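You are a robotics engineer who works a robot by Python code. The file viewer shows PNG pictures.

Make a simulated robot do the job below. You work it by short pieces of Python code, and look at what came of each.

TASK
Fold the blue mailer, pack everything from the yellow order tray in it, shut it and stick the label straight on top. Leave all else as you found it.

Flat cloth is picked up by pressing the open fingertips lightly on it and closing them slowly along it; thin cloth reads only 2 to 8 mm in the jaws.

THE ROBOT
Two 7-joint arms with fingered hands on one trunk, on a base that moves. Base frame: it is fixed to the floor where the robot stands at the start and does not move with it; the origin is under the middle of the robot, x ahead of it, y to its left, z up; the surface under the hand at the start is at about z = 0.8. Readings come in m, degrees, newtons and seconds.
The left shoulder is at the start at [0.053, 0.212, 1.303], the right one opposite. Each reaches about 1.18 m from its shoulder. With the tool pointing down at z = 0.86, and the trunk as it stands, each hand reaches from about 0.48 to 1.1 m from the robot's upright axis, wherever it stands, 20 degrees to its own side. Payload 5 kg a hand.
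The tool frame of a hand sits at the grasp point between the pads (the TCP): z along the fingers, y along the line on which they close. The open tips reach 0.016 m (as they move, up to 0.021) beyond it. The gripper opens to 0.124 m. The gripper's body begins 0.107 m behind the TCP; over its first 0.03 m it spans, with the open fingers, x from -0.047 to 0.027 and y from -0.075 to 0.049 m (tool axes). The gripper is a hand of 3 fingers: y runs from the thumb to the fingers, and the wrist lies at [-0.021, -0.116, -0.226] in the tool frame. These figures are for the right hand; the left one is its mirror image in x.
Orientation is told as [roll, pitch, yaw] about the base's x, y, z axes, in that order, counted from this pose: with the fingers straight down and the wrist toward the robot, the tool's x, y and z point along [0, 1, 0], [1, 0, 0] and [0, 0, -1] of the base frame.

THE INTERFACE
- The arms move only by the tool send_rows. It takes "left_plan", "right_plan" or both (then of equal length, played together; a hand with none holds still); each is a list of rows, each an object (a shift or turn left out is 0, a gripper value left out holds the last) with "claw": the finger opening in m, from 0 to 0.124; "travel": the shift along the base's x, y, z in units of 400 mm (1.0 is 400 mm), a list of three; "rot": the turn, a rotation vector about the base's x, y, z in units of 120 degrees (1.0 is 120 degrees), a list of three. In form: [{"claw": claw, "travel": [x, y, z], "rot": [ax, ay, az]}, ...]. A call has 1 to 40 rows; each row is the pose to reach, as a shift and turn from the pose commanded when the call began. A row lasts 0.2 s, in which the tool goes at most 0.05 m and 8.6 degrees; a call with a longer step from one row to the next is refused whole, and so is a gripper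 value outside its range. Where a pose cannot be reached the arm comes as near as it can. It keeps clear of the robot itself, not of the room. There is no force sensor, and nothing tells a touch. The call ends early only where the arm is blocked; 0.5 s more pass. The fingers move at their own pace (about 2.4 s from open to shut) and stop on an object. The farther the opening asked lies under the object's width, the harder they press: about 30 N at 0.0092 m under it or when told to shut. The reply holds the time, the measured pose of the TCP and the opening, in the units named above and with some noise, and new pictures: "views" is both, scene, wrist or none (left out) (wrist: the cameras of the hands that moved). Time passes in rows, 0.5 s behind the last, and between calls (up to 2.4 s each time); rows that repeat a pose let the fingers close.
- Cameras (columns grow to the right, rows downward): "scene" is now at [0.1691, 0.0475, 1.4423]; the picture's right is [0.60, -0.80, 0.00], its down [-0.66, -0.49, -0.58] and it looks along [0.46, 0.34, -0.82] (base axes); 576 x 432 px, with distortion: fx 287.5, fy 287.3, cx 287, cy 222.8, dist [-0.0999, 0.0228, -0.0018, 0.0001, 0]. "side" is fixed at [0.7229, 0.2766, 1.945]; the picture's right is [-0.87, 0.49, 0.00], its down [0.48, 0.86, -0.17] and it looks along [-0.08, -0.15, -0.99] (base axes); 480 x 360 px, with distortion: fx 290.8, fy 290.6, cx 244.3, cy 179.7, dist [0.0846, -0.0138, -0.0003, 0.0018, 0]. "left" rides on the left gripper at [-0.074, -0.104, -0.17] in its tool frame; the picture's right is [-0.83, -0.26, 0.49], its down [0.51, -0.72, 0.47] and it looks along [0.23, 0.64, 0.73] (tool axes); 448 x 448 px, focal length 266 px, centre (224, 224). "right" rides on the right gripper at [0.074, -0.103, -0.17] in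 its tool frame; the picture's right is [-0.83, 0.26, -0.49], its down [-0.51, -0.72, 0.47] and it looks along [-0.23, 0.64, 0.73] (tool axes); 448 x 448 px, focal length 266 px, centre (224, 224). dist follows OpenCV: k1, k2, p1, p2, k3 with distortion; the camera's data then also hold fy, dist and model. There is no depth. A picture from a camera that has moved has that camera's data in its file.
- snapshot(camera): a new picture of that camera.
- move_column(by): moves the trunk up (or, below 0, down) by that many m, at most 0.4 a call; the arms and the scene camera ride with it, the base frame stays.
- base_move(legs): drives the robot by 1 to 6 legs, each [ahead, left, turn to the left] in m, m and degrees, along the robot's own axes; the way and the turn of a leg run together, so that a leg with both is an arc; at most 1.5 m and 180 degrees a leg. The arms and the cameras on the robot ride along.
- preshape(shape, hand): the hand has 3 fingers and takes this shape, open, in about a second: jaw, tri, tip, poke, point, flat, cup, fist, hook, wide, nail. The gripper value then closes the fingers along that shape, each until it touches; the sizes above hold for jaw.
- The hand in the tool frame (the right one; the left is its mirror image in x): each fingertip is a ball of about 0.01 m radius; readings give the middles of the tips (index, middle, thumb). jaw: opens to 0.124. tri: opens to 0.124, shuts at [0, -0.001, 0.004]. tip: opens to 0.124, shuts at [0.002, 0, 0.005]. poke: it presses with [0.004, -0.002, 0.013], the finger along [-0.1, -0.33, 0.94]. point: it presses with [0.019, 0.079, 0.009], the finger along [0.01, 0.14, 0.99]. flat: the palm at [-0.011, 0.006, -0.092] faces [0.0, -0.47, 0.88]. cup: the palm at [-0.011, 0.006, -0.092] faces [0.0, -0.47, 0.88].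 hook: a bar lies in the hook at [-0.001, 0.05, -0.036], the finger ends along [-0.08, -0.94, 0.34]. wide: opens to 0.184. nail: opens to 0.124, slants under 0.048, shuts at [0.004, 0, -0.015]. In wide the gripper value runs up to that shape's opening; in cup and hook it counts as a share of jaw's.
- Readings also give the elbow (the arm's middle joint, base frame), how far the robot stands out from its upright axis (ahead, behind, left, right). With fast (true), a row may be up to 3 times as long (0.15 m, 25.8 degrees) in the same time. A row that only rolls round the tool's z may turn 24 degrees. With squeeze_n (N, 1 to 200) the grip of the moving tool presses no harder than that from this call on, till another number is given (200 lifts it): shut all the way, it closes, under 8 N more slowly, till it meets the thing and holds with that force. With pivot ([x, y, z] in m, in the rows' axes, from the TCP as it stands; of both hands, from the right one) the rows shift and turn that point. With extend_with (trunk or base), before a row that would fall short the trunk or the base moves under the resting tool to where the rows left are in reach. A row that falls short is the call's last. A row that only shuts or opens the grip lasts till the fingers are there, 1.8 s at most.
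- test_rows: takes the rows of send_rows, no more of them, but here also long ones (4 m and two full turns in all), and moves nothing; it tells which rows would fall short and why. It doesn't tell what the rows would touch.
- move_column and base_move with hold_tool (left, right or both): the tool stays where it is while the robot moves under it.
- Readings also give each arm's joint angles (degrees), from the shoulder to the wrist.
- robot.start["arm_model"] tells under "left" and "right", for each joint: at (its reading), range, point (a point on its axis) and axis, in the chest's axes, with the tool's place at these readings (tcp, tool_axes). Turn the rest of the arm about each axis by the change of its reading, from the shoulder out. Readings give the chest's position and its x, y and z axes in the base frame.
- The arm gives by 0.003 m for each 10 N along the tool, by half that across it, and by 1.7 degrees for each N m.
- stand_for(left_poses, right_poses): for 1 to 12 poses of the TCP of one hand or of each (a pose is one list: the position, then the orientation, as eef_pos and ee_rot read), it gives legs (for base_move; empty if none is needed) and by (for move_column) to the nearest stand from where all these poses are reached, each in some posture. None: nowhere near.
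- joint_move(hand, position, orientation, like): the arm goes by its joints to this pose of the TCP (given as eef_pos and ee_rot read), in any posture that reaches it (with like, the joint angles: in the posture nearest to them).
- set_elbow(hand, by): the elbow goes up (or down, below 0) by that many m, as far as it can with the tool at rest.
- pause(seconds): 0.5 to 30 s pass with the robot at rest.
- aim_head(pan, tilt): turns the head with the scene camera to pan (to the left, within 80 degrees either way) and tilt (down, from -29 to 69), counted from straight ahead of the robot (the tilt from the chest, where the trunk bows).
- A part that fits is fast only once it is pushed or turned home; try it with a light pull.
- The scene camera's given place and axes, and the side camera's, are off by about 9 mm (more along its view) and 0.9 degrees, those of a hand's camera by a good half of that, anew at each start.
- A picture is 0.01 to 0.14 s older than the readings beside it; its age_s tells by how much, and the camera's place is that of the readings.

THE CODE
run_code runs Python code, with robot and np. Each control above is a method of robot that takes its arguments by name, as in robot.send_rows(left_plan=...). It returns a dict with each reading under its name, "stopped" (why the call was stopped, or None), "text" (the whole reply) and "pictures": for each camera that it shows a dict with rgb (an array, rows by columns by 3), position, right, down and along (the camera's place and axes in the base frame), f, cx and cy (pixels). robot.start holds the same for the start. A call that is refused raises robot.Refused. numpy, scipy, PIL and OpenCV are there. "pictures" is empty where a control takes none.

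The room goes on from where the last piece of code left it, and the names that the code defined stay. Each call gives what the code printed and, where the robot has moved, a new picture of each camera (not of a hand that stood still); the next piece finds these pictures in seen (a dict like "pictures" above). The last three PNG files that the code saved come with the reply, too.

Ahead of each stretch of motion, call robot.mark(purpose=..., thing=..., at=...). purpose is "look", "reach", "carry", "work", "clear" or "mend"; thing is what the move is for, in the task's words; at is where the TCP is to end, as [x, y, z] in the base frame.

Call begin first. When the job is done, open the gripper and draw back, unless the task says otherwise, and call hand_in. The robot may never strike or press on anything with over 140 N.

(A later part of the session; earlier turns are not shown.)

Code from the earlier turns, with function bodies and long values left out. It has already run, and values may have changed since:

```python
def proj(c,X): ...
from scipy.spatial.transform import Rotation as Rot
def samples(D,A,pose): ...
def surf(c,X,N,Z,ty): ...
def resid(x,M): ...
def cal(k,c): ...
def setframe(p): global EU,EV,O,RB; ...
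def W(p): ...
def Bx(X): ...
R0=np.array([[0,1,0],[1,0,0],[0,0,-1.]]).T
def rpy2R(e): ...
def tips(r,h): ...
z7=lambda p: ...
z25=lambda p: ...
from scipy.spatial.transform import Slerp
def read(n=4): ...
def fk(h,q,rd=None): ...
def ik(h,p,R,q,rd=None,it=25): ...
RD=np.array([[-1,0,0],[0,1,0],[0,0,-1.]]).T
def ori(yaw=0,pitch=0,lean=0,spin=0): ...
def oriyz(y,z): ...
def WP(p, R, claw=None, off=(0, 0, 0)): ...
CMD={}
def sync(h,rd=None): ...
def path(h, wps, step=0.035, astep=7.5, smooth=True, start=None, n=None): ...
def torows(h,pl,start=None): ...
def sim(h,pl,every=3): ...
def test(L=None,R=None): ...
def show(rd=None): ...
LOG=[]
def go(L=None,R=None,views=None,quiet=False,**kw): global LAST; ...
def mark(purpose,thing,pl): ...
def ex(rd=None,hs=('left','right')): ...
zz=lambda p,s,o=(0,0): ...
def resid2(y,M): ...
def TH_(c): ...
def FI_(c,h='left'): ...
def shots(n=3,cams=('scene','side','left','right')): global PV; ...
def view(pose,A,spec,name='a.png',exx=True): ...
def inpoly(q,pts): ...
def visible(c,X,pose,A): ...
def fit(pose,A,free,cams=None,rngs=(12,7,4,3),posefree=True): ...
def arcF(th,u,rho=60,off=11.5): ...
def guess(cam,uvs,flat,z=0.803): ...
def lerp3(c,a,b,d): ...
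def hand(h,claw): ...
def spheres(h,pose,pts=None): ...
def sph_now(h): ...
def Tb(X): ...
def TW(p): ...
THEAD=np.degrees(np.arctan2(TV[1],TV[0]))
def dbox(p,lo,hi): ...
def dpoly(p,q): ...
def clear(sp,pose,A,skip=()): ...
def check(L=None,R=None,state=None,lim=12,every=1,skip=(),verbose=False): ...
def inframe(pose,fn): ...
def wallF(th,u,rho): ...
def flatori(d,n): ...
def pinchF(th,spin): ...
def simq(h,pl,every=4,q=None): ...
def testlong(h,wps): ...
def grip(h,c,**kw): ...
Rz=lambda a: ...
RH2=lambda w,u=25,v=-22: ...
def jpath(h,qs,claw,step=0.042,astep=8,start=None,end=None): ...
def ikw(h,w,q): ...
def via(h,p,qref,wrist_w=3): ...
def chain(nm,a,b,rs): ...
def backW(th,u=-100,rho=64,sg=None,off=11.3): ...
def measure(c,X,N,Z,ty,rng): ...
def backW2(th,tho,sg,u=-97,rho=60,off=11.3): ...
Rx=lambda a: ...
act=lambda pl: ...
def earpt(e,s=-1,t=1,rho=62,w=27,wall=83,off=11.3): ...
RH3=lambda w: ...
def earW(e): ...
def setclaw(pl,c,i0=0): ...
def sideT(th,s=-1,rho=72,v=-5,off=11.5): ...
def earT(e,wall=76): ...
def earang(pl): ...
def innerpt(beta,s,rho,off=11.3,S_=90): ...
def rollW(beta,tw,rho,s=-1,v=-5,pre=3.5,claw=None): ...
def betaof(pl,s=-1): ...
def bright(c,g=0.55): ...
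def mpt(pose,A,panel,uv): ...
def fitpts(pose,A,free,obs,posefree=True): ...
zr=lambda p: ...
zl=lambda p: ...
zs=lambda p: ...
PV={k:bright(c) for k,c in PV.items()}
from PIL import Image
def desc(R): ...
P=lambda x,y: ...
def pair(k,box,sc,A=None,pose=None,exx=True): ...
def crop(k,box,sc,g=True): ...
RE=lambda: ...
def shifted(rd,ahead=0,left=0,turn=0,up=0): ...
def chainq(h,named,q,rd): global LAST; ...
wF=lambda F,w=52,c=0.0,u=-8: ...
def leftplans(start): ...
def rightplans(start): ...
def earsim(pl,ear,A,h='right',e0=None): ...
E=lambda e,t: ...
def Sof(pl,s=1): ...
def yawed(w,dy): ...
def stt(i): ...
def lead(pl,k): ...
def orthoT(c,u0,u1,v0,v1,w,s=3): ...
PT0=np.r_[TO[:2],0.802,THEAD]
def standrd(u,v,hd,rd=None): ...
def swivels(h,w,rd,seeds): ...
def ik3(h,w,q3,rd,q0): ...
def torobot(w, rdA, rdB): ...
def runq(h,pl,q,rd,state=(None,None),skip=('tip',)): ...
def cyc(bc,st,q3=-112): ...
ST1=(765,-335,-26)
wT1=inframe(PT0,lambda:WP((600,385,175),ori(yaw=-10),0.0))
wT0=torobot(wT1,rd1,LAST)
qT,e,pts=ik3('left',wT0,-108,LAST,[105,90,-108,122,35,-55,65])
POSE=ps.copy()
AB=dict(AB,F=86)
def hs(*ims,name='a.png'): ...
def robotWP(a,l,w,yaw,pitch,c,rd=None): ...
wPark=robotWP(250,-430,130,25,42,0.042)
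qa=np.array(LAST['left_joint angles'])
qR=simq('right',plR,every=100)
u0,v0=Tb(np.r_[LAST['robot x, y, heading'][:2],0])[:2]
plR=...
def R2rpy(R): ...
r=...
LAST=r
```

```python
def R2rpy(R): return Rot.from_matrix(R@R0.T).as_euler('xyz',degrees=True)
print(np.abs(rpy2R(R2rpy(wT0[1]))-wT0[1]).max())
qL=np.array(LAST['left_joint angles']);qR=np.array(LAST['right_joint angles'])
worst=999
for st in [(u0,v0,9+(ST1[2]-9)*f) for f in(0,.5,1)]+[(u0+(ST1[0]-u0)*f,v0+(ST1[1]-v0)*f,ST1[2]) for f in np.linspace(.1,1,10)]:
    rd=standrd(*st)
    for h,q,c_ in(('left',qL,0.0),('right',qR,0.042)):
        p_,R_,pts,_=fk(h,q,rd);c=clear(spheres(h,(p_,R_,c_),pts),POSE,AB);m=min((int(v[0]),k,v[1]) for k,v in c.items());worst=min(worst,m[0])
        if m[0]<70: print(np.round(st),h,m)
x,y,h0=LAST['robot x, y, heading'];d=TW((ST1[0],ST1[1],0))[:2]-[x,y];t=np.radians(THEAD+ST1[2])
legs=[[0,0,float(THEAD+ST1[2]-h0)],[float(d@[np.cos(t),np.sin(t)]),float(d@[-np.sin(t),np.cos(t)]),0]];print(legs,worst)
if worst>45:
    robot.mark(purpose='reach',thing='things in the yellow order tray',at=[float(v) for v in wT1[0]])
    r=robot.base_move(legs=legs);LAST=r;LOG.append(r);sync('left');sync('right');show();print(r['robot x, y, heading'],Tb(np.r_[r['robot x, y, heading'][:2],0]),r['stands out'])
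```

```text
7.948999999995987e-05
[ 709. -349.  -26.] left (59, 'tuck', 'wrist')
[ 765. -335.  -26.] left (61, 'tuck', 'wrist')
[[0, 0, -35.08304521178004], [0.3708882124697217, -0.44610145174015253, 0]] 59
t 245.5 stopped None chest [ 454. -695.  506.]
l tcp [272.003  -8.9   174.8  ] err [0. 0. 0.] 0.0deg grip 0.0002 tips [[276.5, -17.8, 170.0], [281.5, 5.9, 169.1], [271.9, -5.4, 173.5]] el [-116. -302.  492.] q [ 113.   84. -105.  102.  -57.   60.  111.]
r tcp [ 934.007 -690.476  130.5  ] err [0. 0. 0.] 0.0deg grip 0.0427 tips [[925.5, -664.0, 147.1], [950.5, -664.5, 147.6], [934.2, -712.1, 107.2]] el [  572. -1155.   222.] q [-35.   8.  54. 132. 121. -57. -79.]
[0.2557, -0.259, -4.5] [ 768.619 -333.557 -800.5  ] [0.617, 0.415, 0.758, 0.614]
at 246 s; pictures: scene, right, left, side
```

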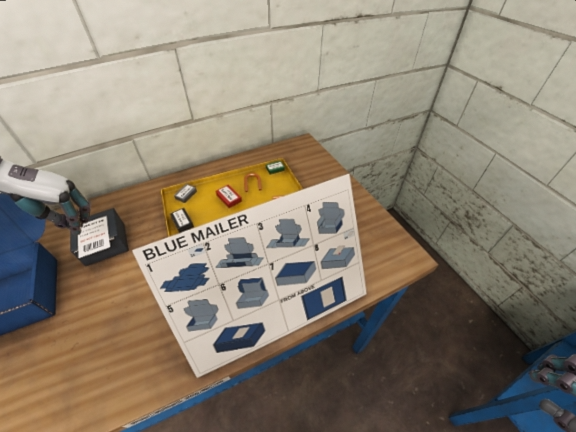

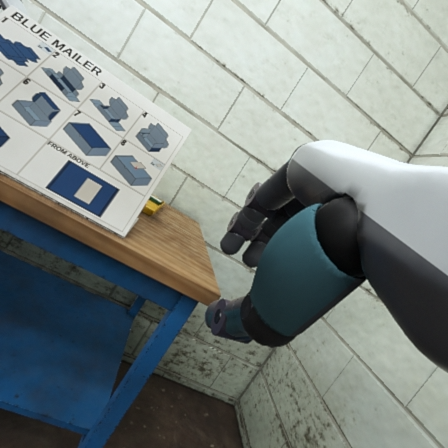

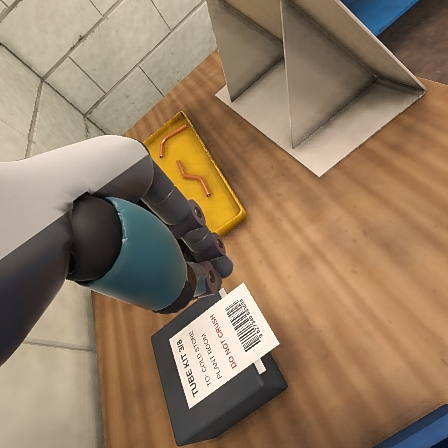

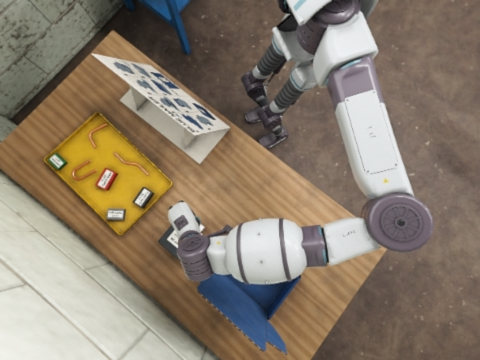

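```python
shots(6);PB={k:bright(PV[k]) for k in PV};PLAB=dict(PV)
hs(crop('left',(140,260,310,448),5,False),crop('scene',(50,195,140,275),10,False),name='a.png')
Image.fromarray(crop('scene',(130,170,380,380),6,False)).save('b.png')
orthoT(PV['scene'],740,1270,400,680,8).save('c.png')
```

```text
at 251 s; pictures: a.png, b.png, c.png
```

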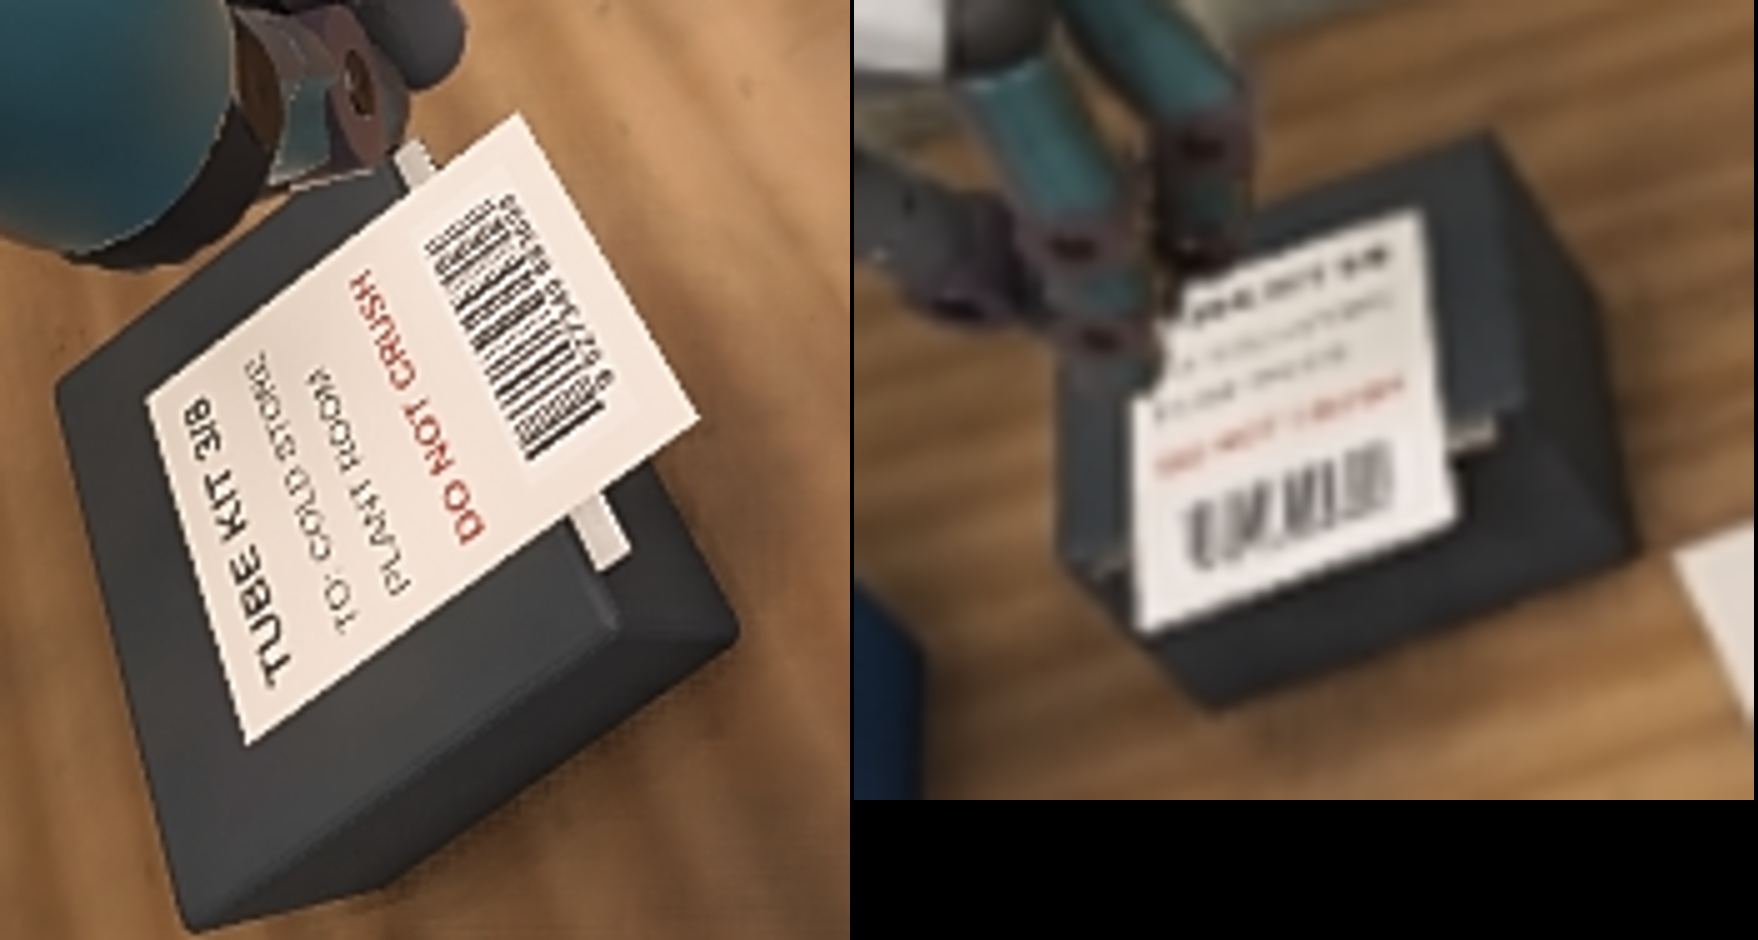

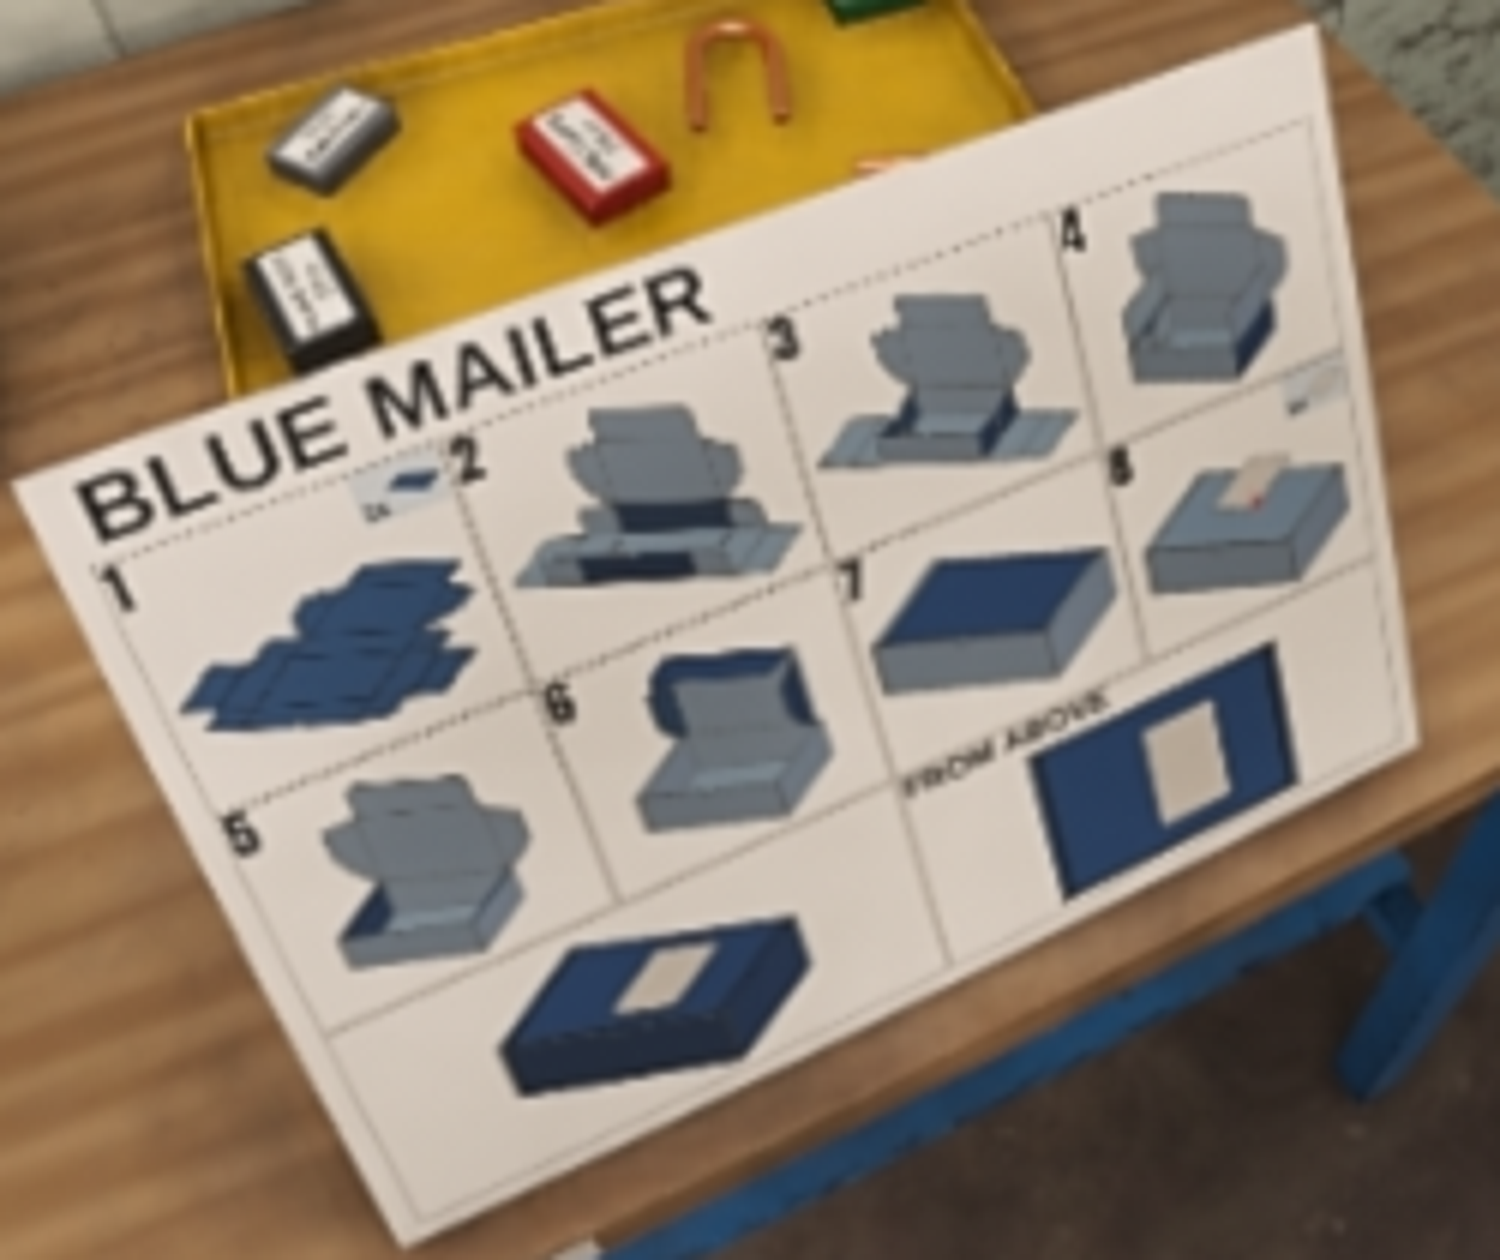

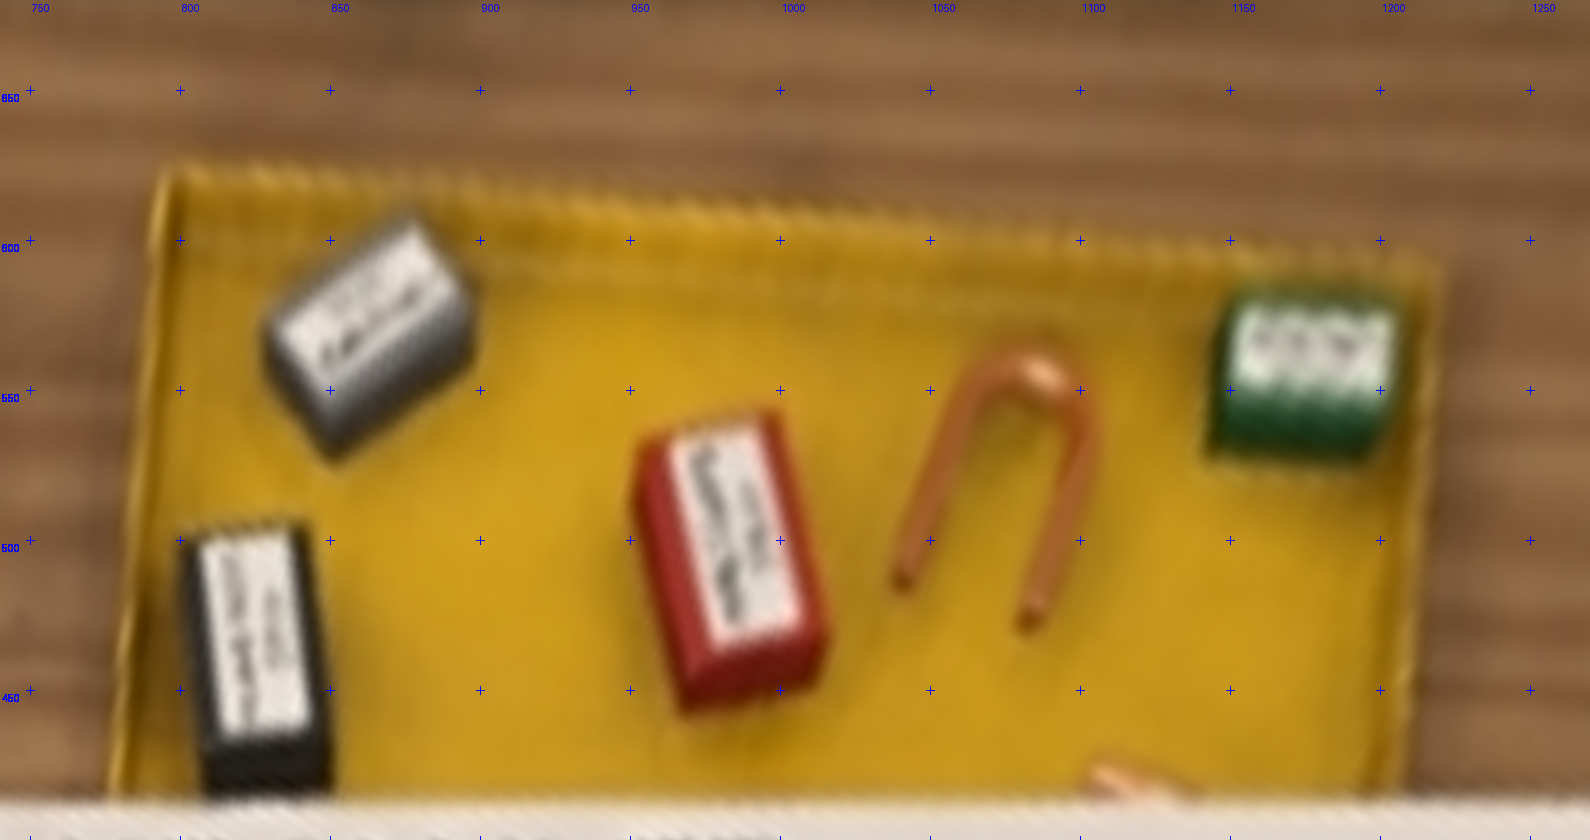

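```python
def TT(u,v,w,yw,c=None,pitch=0,lean=0,off=(0,0,0)): return inframe(PT0,lambda:WP((u,v,w),ori(yaw=yw,pitch=pitch,lean=lean),c,off))
pl=path('left',[TT(720,420,150,-45,0.088),TT(820,450,85,5,0.088),TT(827,451,60,7,0.088)],astep=8.3)
pl=setclaw(pl,0.088)
print(len(pl));test(L=pl);check(L=pl,state=(POSE,AB),lim=40,verbose=2)
wH=TT(827,451,110,7,0.0);qH,e,_=ik3('left',wH,-110,LAST,[102,51,-110,104,37,-71,105]);print(qH.round(),e)
qa=np.array(LAST['left_joint angles'])
for f in np.linspace(0,1,7):
    q=qa+(qH-qa)*f;p_,R_,pts,_=fk('left',q);c=clear(spheres('left',(p_,R_,0.0),pts),POSE,AB)
    print(round(f,2),Tb(p_).round(),min((int(v[0]),k,v[1]) for k,v in c.items()))
```

```text
16
left hand would fall short: row 12, 13, 14, 15, 16 (row 12: joint 5, 7 at its end (1 is at the shoulder); short by 0.018 m and 7.0 degrees; another posture of the arm reaches the last pose; with extend_with the robot looks for a place from which the rows are in reach)
left fingertips at the last pose, as now bent (base frame): [[1.014, -0.022, 0.856], [1.003, 0.0, 0.855], [1.002, -0.015, 0.86]]
0  l q[ 114   84 -105  104  -60   56  119] el[218  90 494]
2  l q[ 114   84 -106  107  -68   48  136] el[220  92 494]
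4  l q[ 114   83 -107  110  -81   42  158] el[226 100 494]
6  l IKERR 0.021 q[ 147.   75. -147.  109.  -81.   29.  172.]
7  l IKERR 0.046 q[ 145.   72. -147.  107.  -76.   26.  172.]
8  l IKERR 0.071 q[ 143.   69. -147.  104.  -70.   24.  172.]
9  l IKERR 0.099 q[ 140.   66. -147.  100.  -64.   20.  172.]
10  l IKERR 0.126 q[ 137.   63. -147.   97.  -57.   17.  172.]
11  l IKERR 0.151 q[ 134.   60. -147.   95.  -49.   12.  172.]
12  l IKERR 0.174 q[ 130.   58. -147.   93.  -41.    6.  172.]
13  l IKERR 0.192 q[ 126.   56. -147.   94.  -32.   -5.  172.]
14  l q[ 134   42 -147  109   48  -55  117] el[487 256 615]
15  l q[ 130   39 -145  106   48  -56  122] el[510 266 595]
[ 111.   54. -110.  109.   44.  -75.  102.] 4.2860215314244513e-16
0.0 [608. 382. 173.] (64, 'tuck', 'wrist')
0.17 [742. 416. 215.] (94, 'tuck', 'wrist')
0.33 [831. 461. 255.] (136, 'tuck', 'fore0.2')
0.5 [877. 507. 264.] (147, 'tuck', 'fore0.4')
0.67 [885. 533. 230.] (119, 'wall', 'mdpip')
0.83 [866. 517. 168.] (132, 'wall', 'mdpip')
1.0 [827. 451. 110.] (95, 'table', 'mdtip')
at 253 s; pictures: scene, side
```

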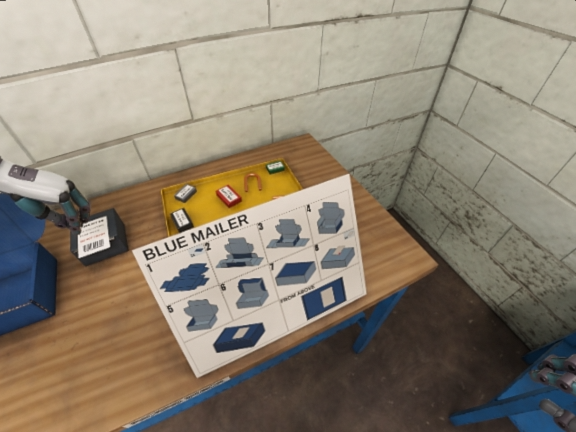

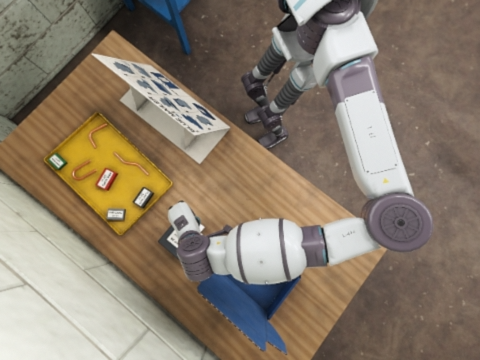

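```python
wH=TT(826,448,125,7,0.0);qH,e,_=ik3('left',wH,-108,LAST,[102,51,-110,104,37,-71,105])
robot.mark(purpose='reach',thing='black box in the yellow order tray',at=[float(v) for v in TW((827,451,20))])
r=robot.joint_move(hand='left',position=[float(v) for v in wH[0]],orientation=[float(v) for v in R2rpy(wH[1])],like=[float(v) for v in qH]);LAST=r;LOG.append(r);CMD['left']=wH;show()
shots(3,('left','side'));PB={k:bright(PV[k]) for k in PV}
IT={'black':dict(c=(827,450.7),L=70,Wd=42,a=97,top=27),'red':dict(c=(982.5,485.7),L=75,Wd=45,a=104,top=24.5),'grey':dict(c=(864.4,561.3),L=60,Wd=38,a=35,top=19),'green':dict(c=(1172,548),L=58,Wd=42,a=-4,top=20.3)}
def corners(it,w=None):
    a=np.radians(it['a']);d=np.array([np.cos(a),np.sin(a)]);n=np.array([-d[1],d[0]])
    return TW(np.array([np.r_[np.array(it['c'])+i*d*it['L']/2+j*n*it['Wd']/2,it['top'] if w is None else w] for i,j in((1,1),(1,-1),(-1,-1),(-1,1))]))
from PIL import ImageDraw
def drawit(k,box,sc,lines,g=False):
    I=Image.fromarray(crop(k,box,sc,g));d=ImageDraw.Draw(I)
    for X in lines:
        uv=(proj(PV[k],X)+0.5-np.array(box[:2]))*sc;d.line([tuple(p) for p in uv],fill=(0,255,255))
    return np.array(I)
def itlines(): return [corners(it,w)[[0,1,2,3,0]] for it in IT.values() for w in(None,3)]
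Image.fromarray(drawit('left',(0,0,448,448),3,itlines())).save('a.png')
```

```text
t 257.5 stopped None chest [ 454. -694.  506.]
l tcp [489.722  59.227 125.6  ] err [-0.108  0.827  0.6  ] 0.1deg grip 0.0002 tips [[496.9, 66.2, 120.8], [472.8, 63.9, 119.9], [486.4, 58.1, 124.3]] el [  72. -149.  495.] q [ 112.   54. -110.  110.   45.  -75.  101.]
r tcp [ 933.988 -690.253  130.6  ] err [-0.019  0.223  0.1  ] 0.0deg grip 0.0427 tips [[925.4, -663.8, 147.2], [950.4, -664.3, 147.7], [934.2, -711.9, 107.3]] el [  572. -1155.   222.] q [-35.   8.  54. 132. 121. -57. -79.]
at 258 s; pictures: scene, left, side, a.png
```

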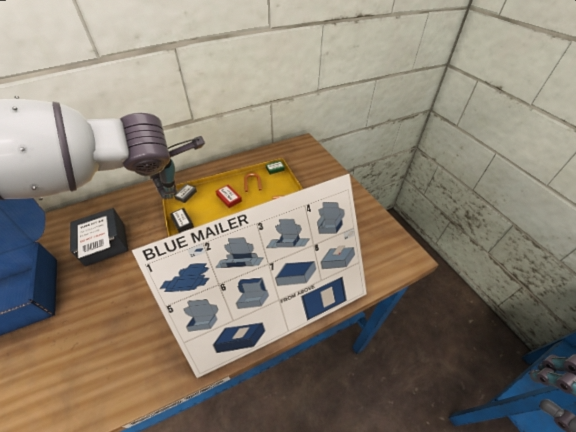

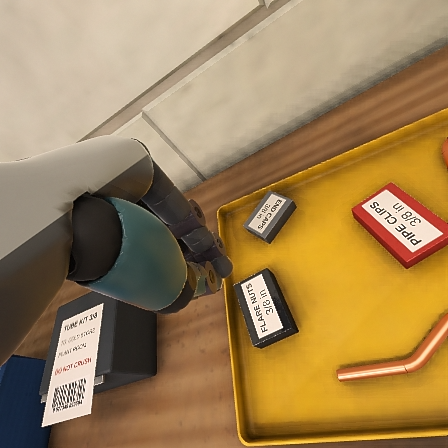

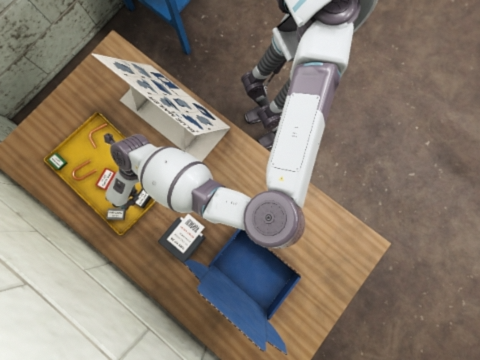

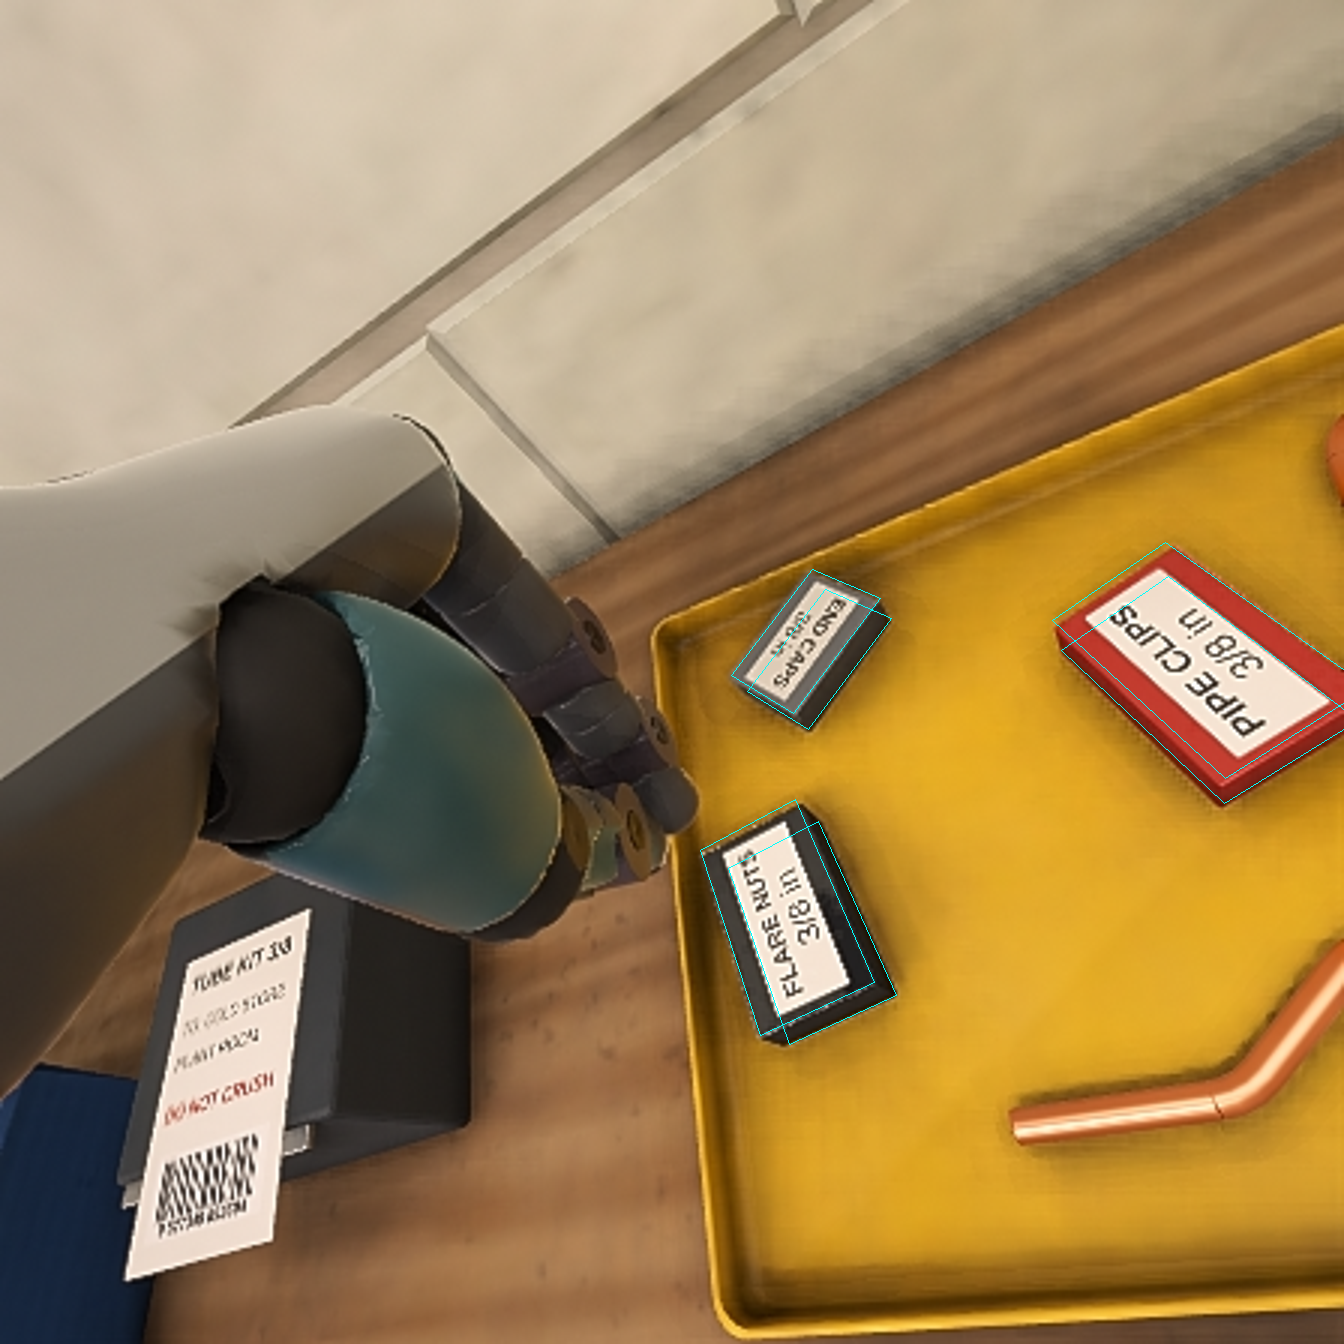

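```python
PLAB2=dict(PV)
def tipsT(h='left'): return Tb(tips(LAST,h)).round(1).tolist()
pl=path('left',[TT(828,450,55,7,0.088),TT(828.5,450.5,21,7,0.088)+(0.02,)],n=10)
pl=setclaw(pl,0.088)
test(L=pl);mark('reach','black box (flare nuts)',pl)
go(L=pl,quiet=True);print(LAST['left_gripper_width'],Tb(LAST['left_eef_pos']),tipsT())
grip('left',0.0,squeeze_n=15,quiet=True);print(LAST['t'],LAST['left_gripper_width'],Tb(LAST['left_eef_pos']),tipsT())
```

```text
every row is in reach
left fingertips at the last pose, as now bent (base frame): [[1.014, -0.025, 0.817], [1.003, -0.003, 0.816], [1.002, -0.018, 0.821]]
0.0896 [829.246 450.709  20.2  ] [[830.7, 505.0, 16.2], [807.8, 500.8, 15.0], [835.9, 396.5, 15.8]]
264.4 0.069 [828.986 450.599  20.3  ] [[832.3, 492.6, 15.2], [809.3, 491.5, 15.2], [834.3, 403.0, 16.2]]
at 264 s; pictures: scene, left, side
```

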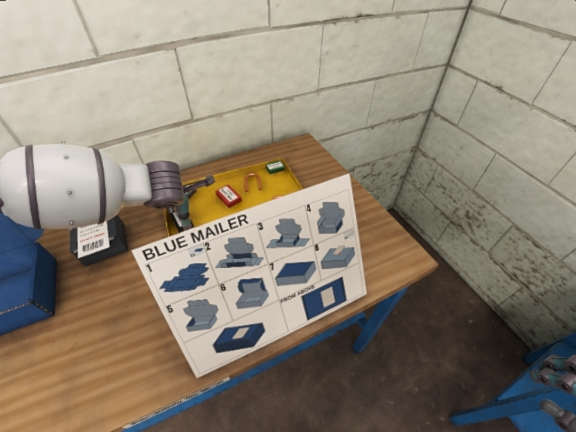

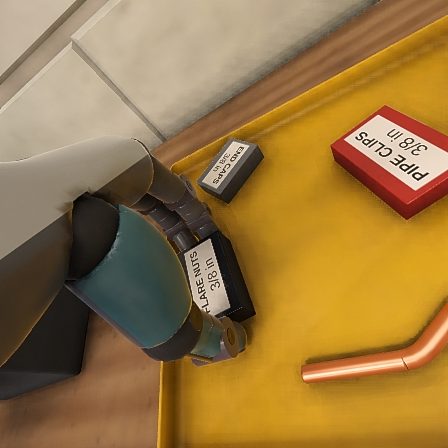

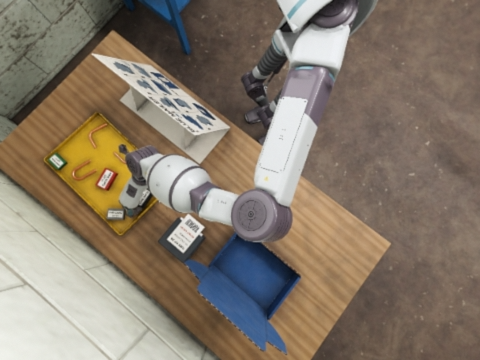

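```python
def carry(ub,vb,wb,yawb=0,c=0.0,lift=(0.025,),hi=132):
    p=Tb(CMD['left'][0]);R=CMD['left'][1];Rb=ori(yaw=yawb) if np.isscalar(yawb) else yawb
    S_=Slerp([0,1],Rot.from_matrix([R,Rb]));e=Tb(W((ub,vb,0)))
    f=lambda u:float(np.clip((p[0]-30-u)/(p[0]-30-(e[0]+60)),0,1))
    wps=[(TW((p[0]-1,p[1],p[2]+38)),R,c)+lift]
    um=min(p[0]-90,(p[0]+640)/2)
    wps+=[(TW((um,(p[1]*2+400)/3,hi-12)),S_(f(um)).as_matrix(),c),(TW((610,398,hi)),S_(f(610)).as_matrix(),c)]
    wps+=[WP((min(ub+75,150),vb,hi-2),S_(1).as_matrix(),c),WP((ub+4,vb,95),Rb,c),WP((ub,vb,wb+22),Rb,c)+(0.03,),WP((ub,vb,wb),Rb,c)+(0.012,)]
    return path('left',wps,step=0.045)
pl=carry(-85,-2,21)
print(len(pl));test(L=pl);check(L=[(p,R,0.07) for p,R,c in pl],state=(POSE,AB),lim=12,verbose=6)
```

```text
21
every row is in reach
left fingertips at the last pose, as now bent (base frame): [[0.774, 0.5, 0.817], [0.768, 0.522, 0.817], [0.689, 0.475, 0.818]]
0  l q[ 106   52 -112  105   40  -71  105] el[429 250 457]
6  l q[ 115   79 -114  123   40  -68   90] el[243 121 493]
12  l q[ 115  106 -112  118   49  -49   56] el[140 -76 479]
18  l q[ 112  109 -120  101   60  -29   37] el[ 134 -103  479] l:mdpip-iL 12
19  l:mdpip-iL 12
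20  l q[ 113  108 -123   99   57  -26   40] el[136 -92 476] l:mdpip-iL 12
at 264 s; pictures: scene, side
```

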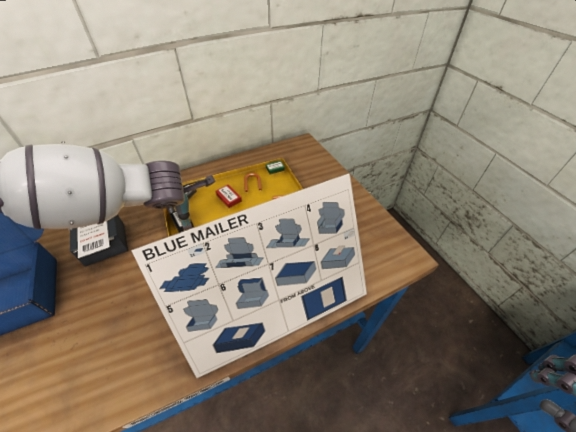

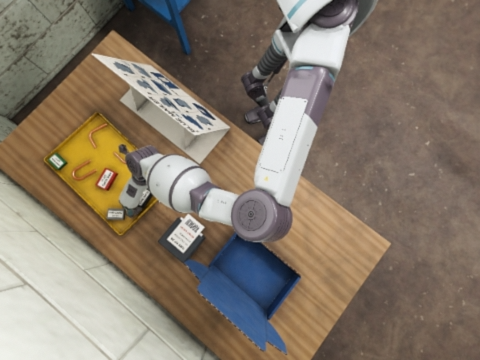

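```python
mark('carry','black box (flare nuts)',pl)
go(L=pl)
shots(2,('left','side'));PB={k:bright(PV[k]) for k in PV}
Image.fromarray(pair('left',(0,0,448,448),1.9,AB)).save('a.png')
```

```text
t 269.1 stopped None chest [ 453. -696.  510.]
l tcp [-84.953  -2.03   20.9  ] err [ 0.047 -0.03  -0.1  ] 0.3deg grip 0.0633 tips [[-76.3, 38.1, 15.4], [-99.9, 38.8, 15.7], [-84.2, -47.6, 16.6]] el [-195. -481.  481.] q [ 112.  107. -123.   99.   56.  -26.   42.]
r tcp [ 934.118 -690.197  130.5  ] err [0.111 0.279 0.   ] 0.0deg grip 0.0427 tips [[925.6, -663.7, 147.1], [950.6, -664.2, 147.6], [934.3, -711.9, 107.2]] el [  568. -1154.   222.] q [-35.   8.  54. 132. 121. -57. -79.]
at 269 s; pictures: scene, left, side, a.png
```

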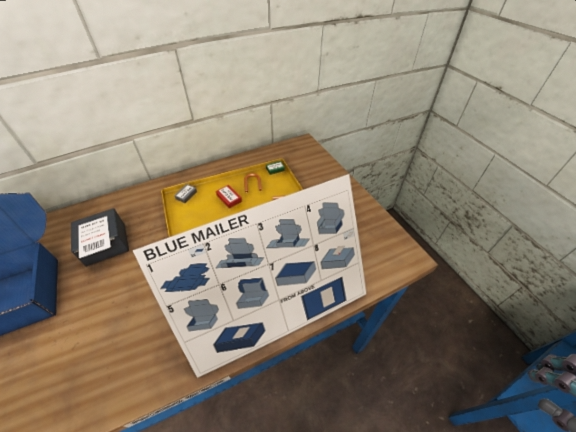

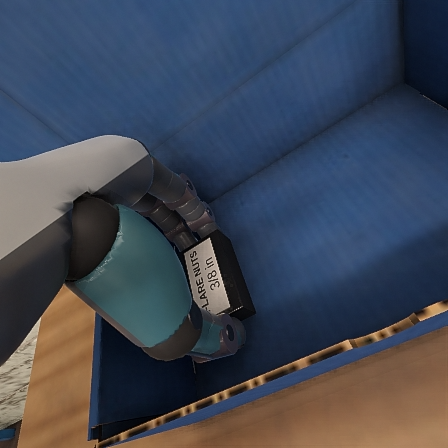

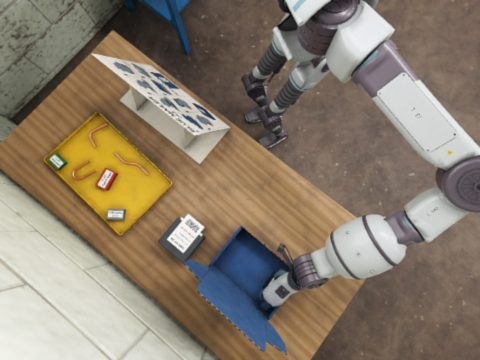

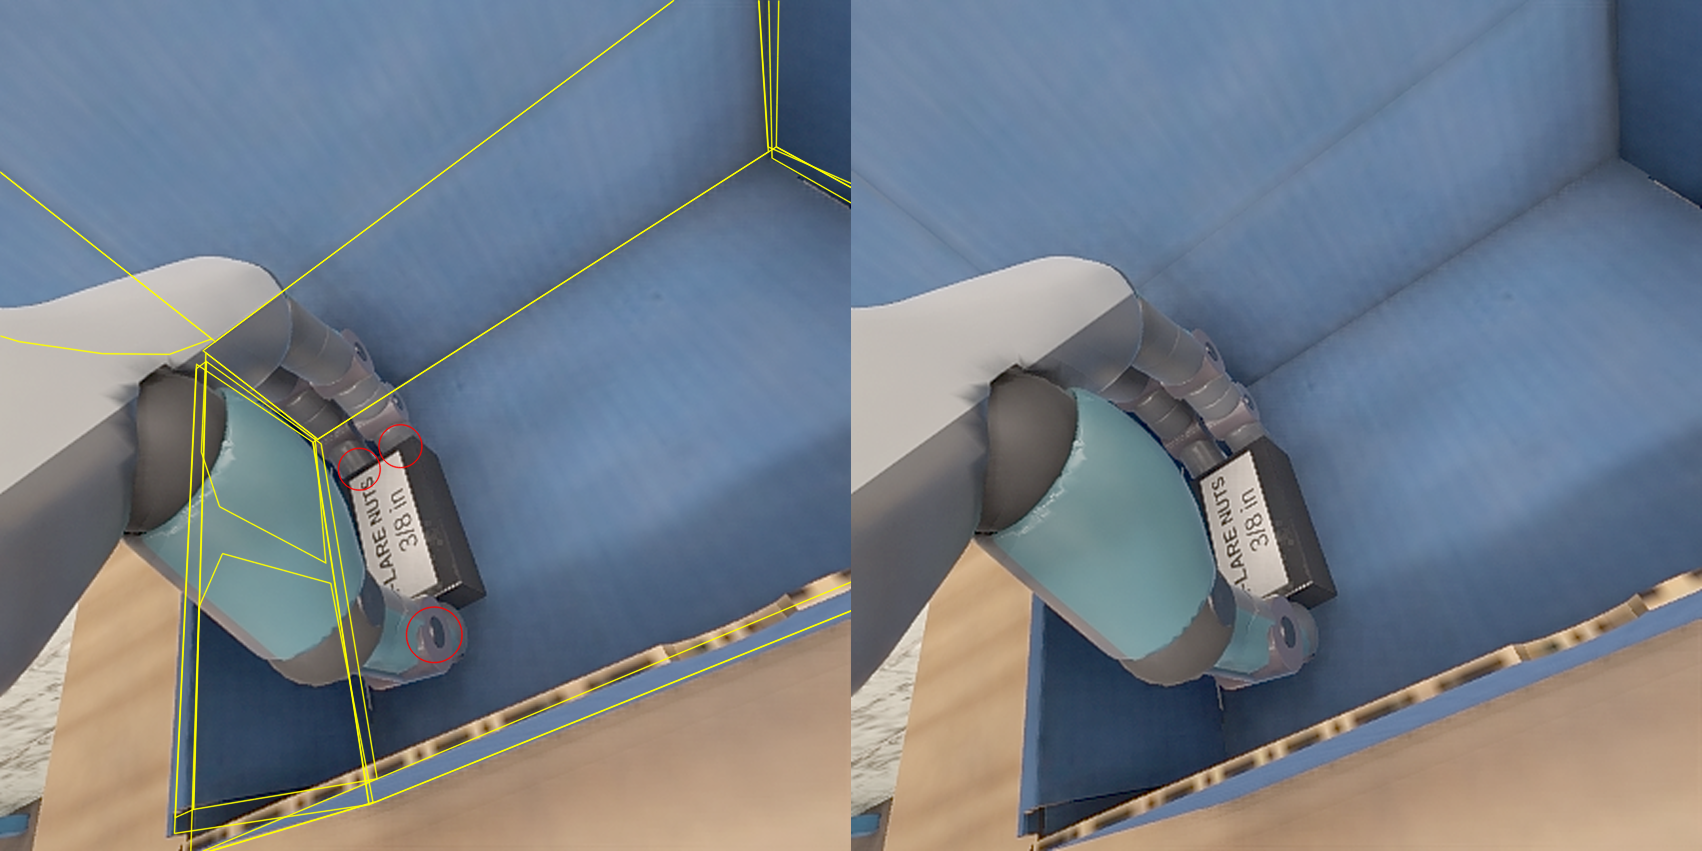

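```python
def release(c,thing,up=0):
    p,R,_=CMD['left'];robot.mark(purpose='clear',thing=thing,at=[float(v) for v in p+[0,0,0.09]])
    return [(p,R,c)]
def fetch(u,v,w,yw,c0,c,pitch=0,hi=135,hover=45,R=None,start=None):
    st=start or (CMD['left'][0],CMD['left'][1],c0);p=Bx(st[0]);R0_=st[1];Rt=TT(u,v,w,yw,pitch=pitch)[1] if R is None else R
    S_=Slerp([0,1],Rot.from_matrix([R0_,Rt]));e=Tb(st[0])
    f=lambda uu:S_(float(np.clip((uu-540)/(u-40-540),0,1))).as_matrix()
    um=min(u-70,(u+640)/2)
    wps=[WP(p+(0,0,30),R0_,c0)+(0.025,),WP((p[0]+8,p[1],max(104,p[2]+45)),R0_,c0),WP((min(p[0]+80,160),p[1],hi-3),R0_,c0),(TW((615,398,hi)),f(615),c),(TW((um,(2*v+400)/3,hi-18)),f(um),c),(TW((u-3,v-1,w+hover)),Rt,c),(TW((u,v,w)),Rt,c,0.018)]
    pl=path('left',wps,step=0.045,start=st)
    k=next(i for i,q in enumerate(pl) if Bx(q[0])[2]>115 or i==len(pl)-1)
    return setclaw(pl,c,k)
pl=release(0.08,'black box (flare nuts)')
pf=fetch(984.5,485.5,20.5,14,0.08,0.094)
print(len(pf));test(L=pl+pf);check(L=pl+pf,state=(POSE,AB),lim=9,verbose=8)
```

```text
25
every row is in reach
left fingertips at the last pose, as now bent (base frame): [[1.134, -0.136, 0.816], [1.12, -0.116, 0.816], [1.06, -0.179, 0.817]]
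0  l q[ 111  107 -123   99   56  -25   41] el[136 -88 482]
8  l q[ 114  101 -112  121   45  -53   64] el[149 -40 486]
16  l q[ 112   62 -112  114   43  -73   99] el[350 212 496]
24  l q[ 104   31 -109   85   47  -76  109] el[594 280 437]
25  l q[ 102   31 -109   84   46  -75  110] el[598 278 428]
at 269 s; pictures: scene, side
```

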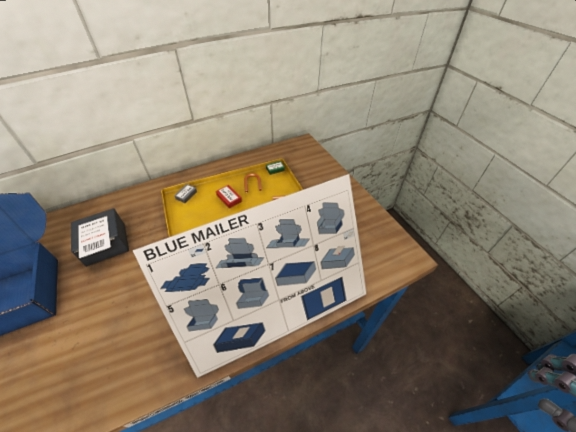

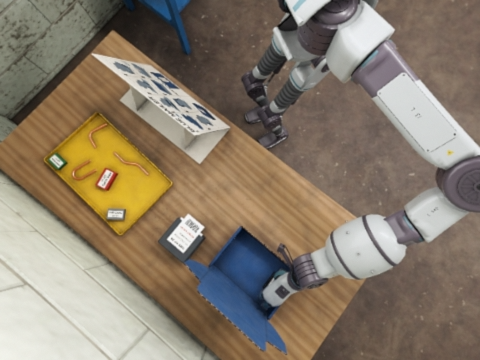

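```python
pl=release(0.08,'black box (flare nuts)');go(L=pl,quiet=True);print(LAST['left_gripper_width'])
mark('reach','red box (pipe clips)',pf);go(L=pf,quiet=True);print(LAST['left_gripper_width'],Tb(LAST['left_eef_pos']),tipsT())
grip('left',0.0,squeeze_n=15,quiet=True);print(LAST['t'],LAST['left_gripper_width'],Tb(LAST['left_eef_pos']),tipsT(),LAST['left_joint angles'])
shots(3,('left','side'));PB={k:bright(PV[k]) for k in PV}
Image.fromarray(drawit('left',(0,0,448,448),2.5,itlines())).save('a.png')
```

```text
0.0807
0.0948 [984.699 486.762  20.9  ] [[980.0, 544.9, 16.0], [956.6, 537.4, 16.1], [998.3, 430.9, 17.2]]
277.4 0.0706 [984.878 485.072  20.3  ] [[983.7, 527.9, 15.5], [960.3, 523.4, 15.9], [996.4, 438.7, 16.4]] [102.2, 30.8, -108.4, 84.5, 45.9, -75.1, 109.1]
at 277 s; pictures: scene, left, side, a.png
```

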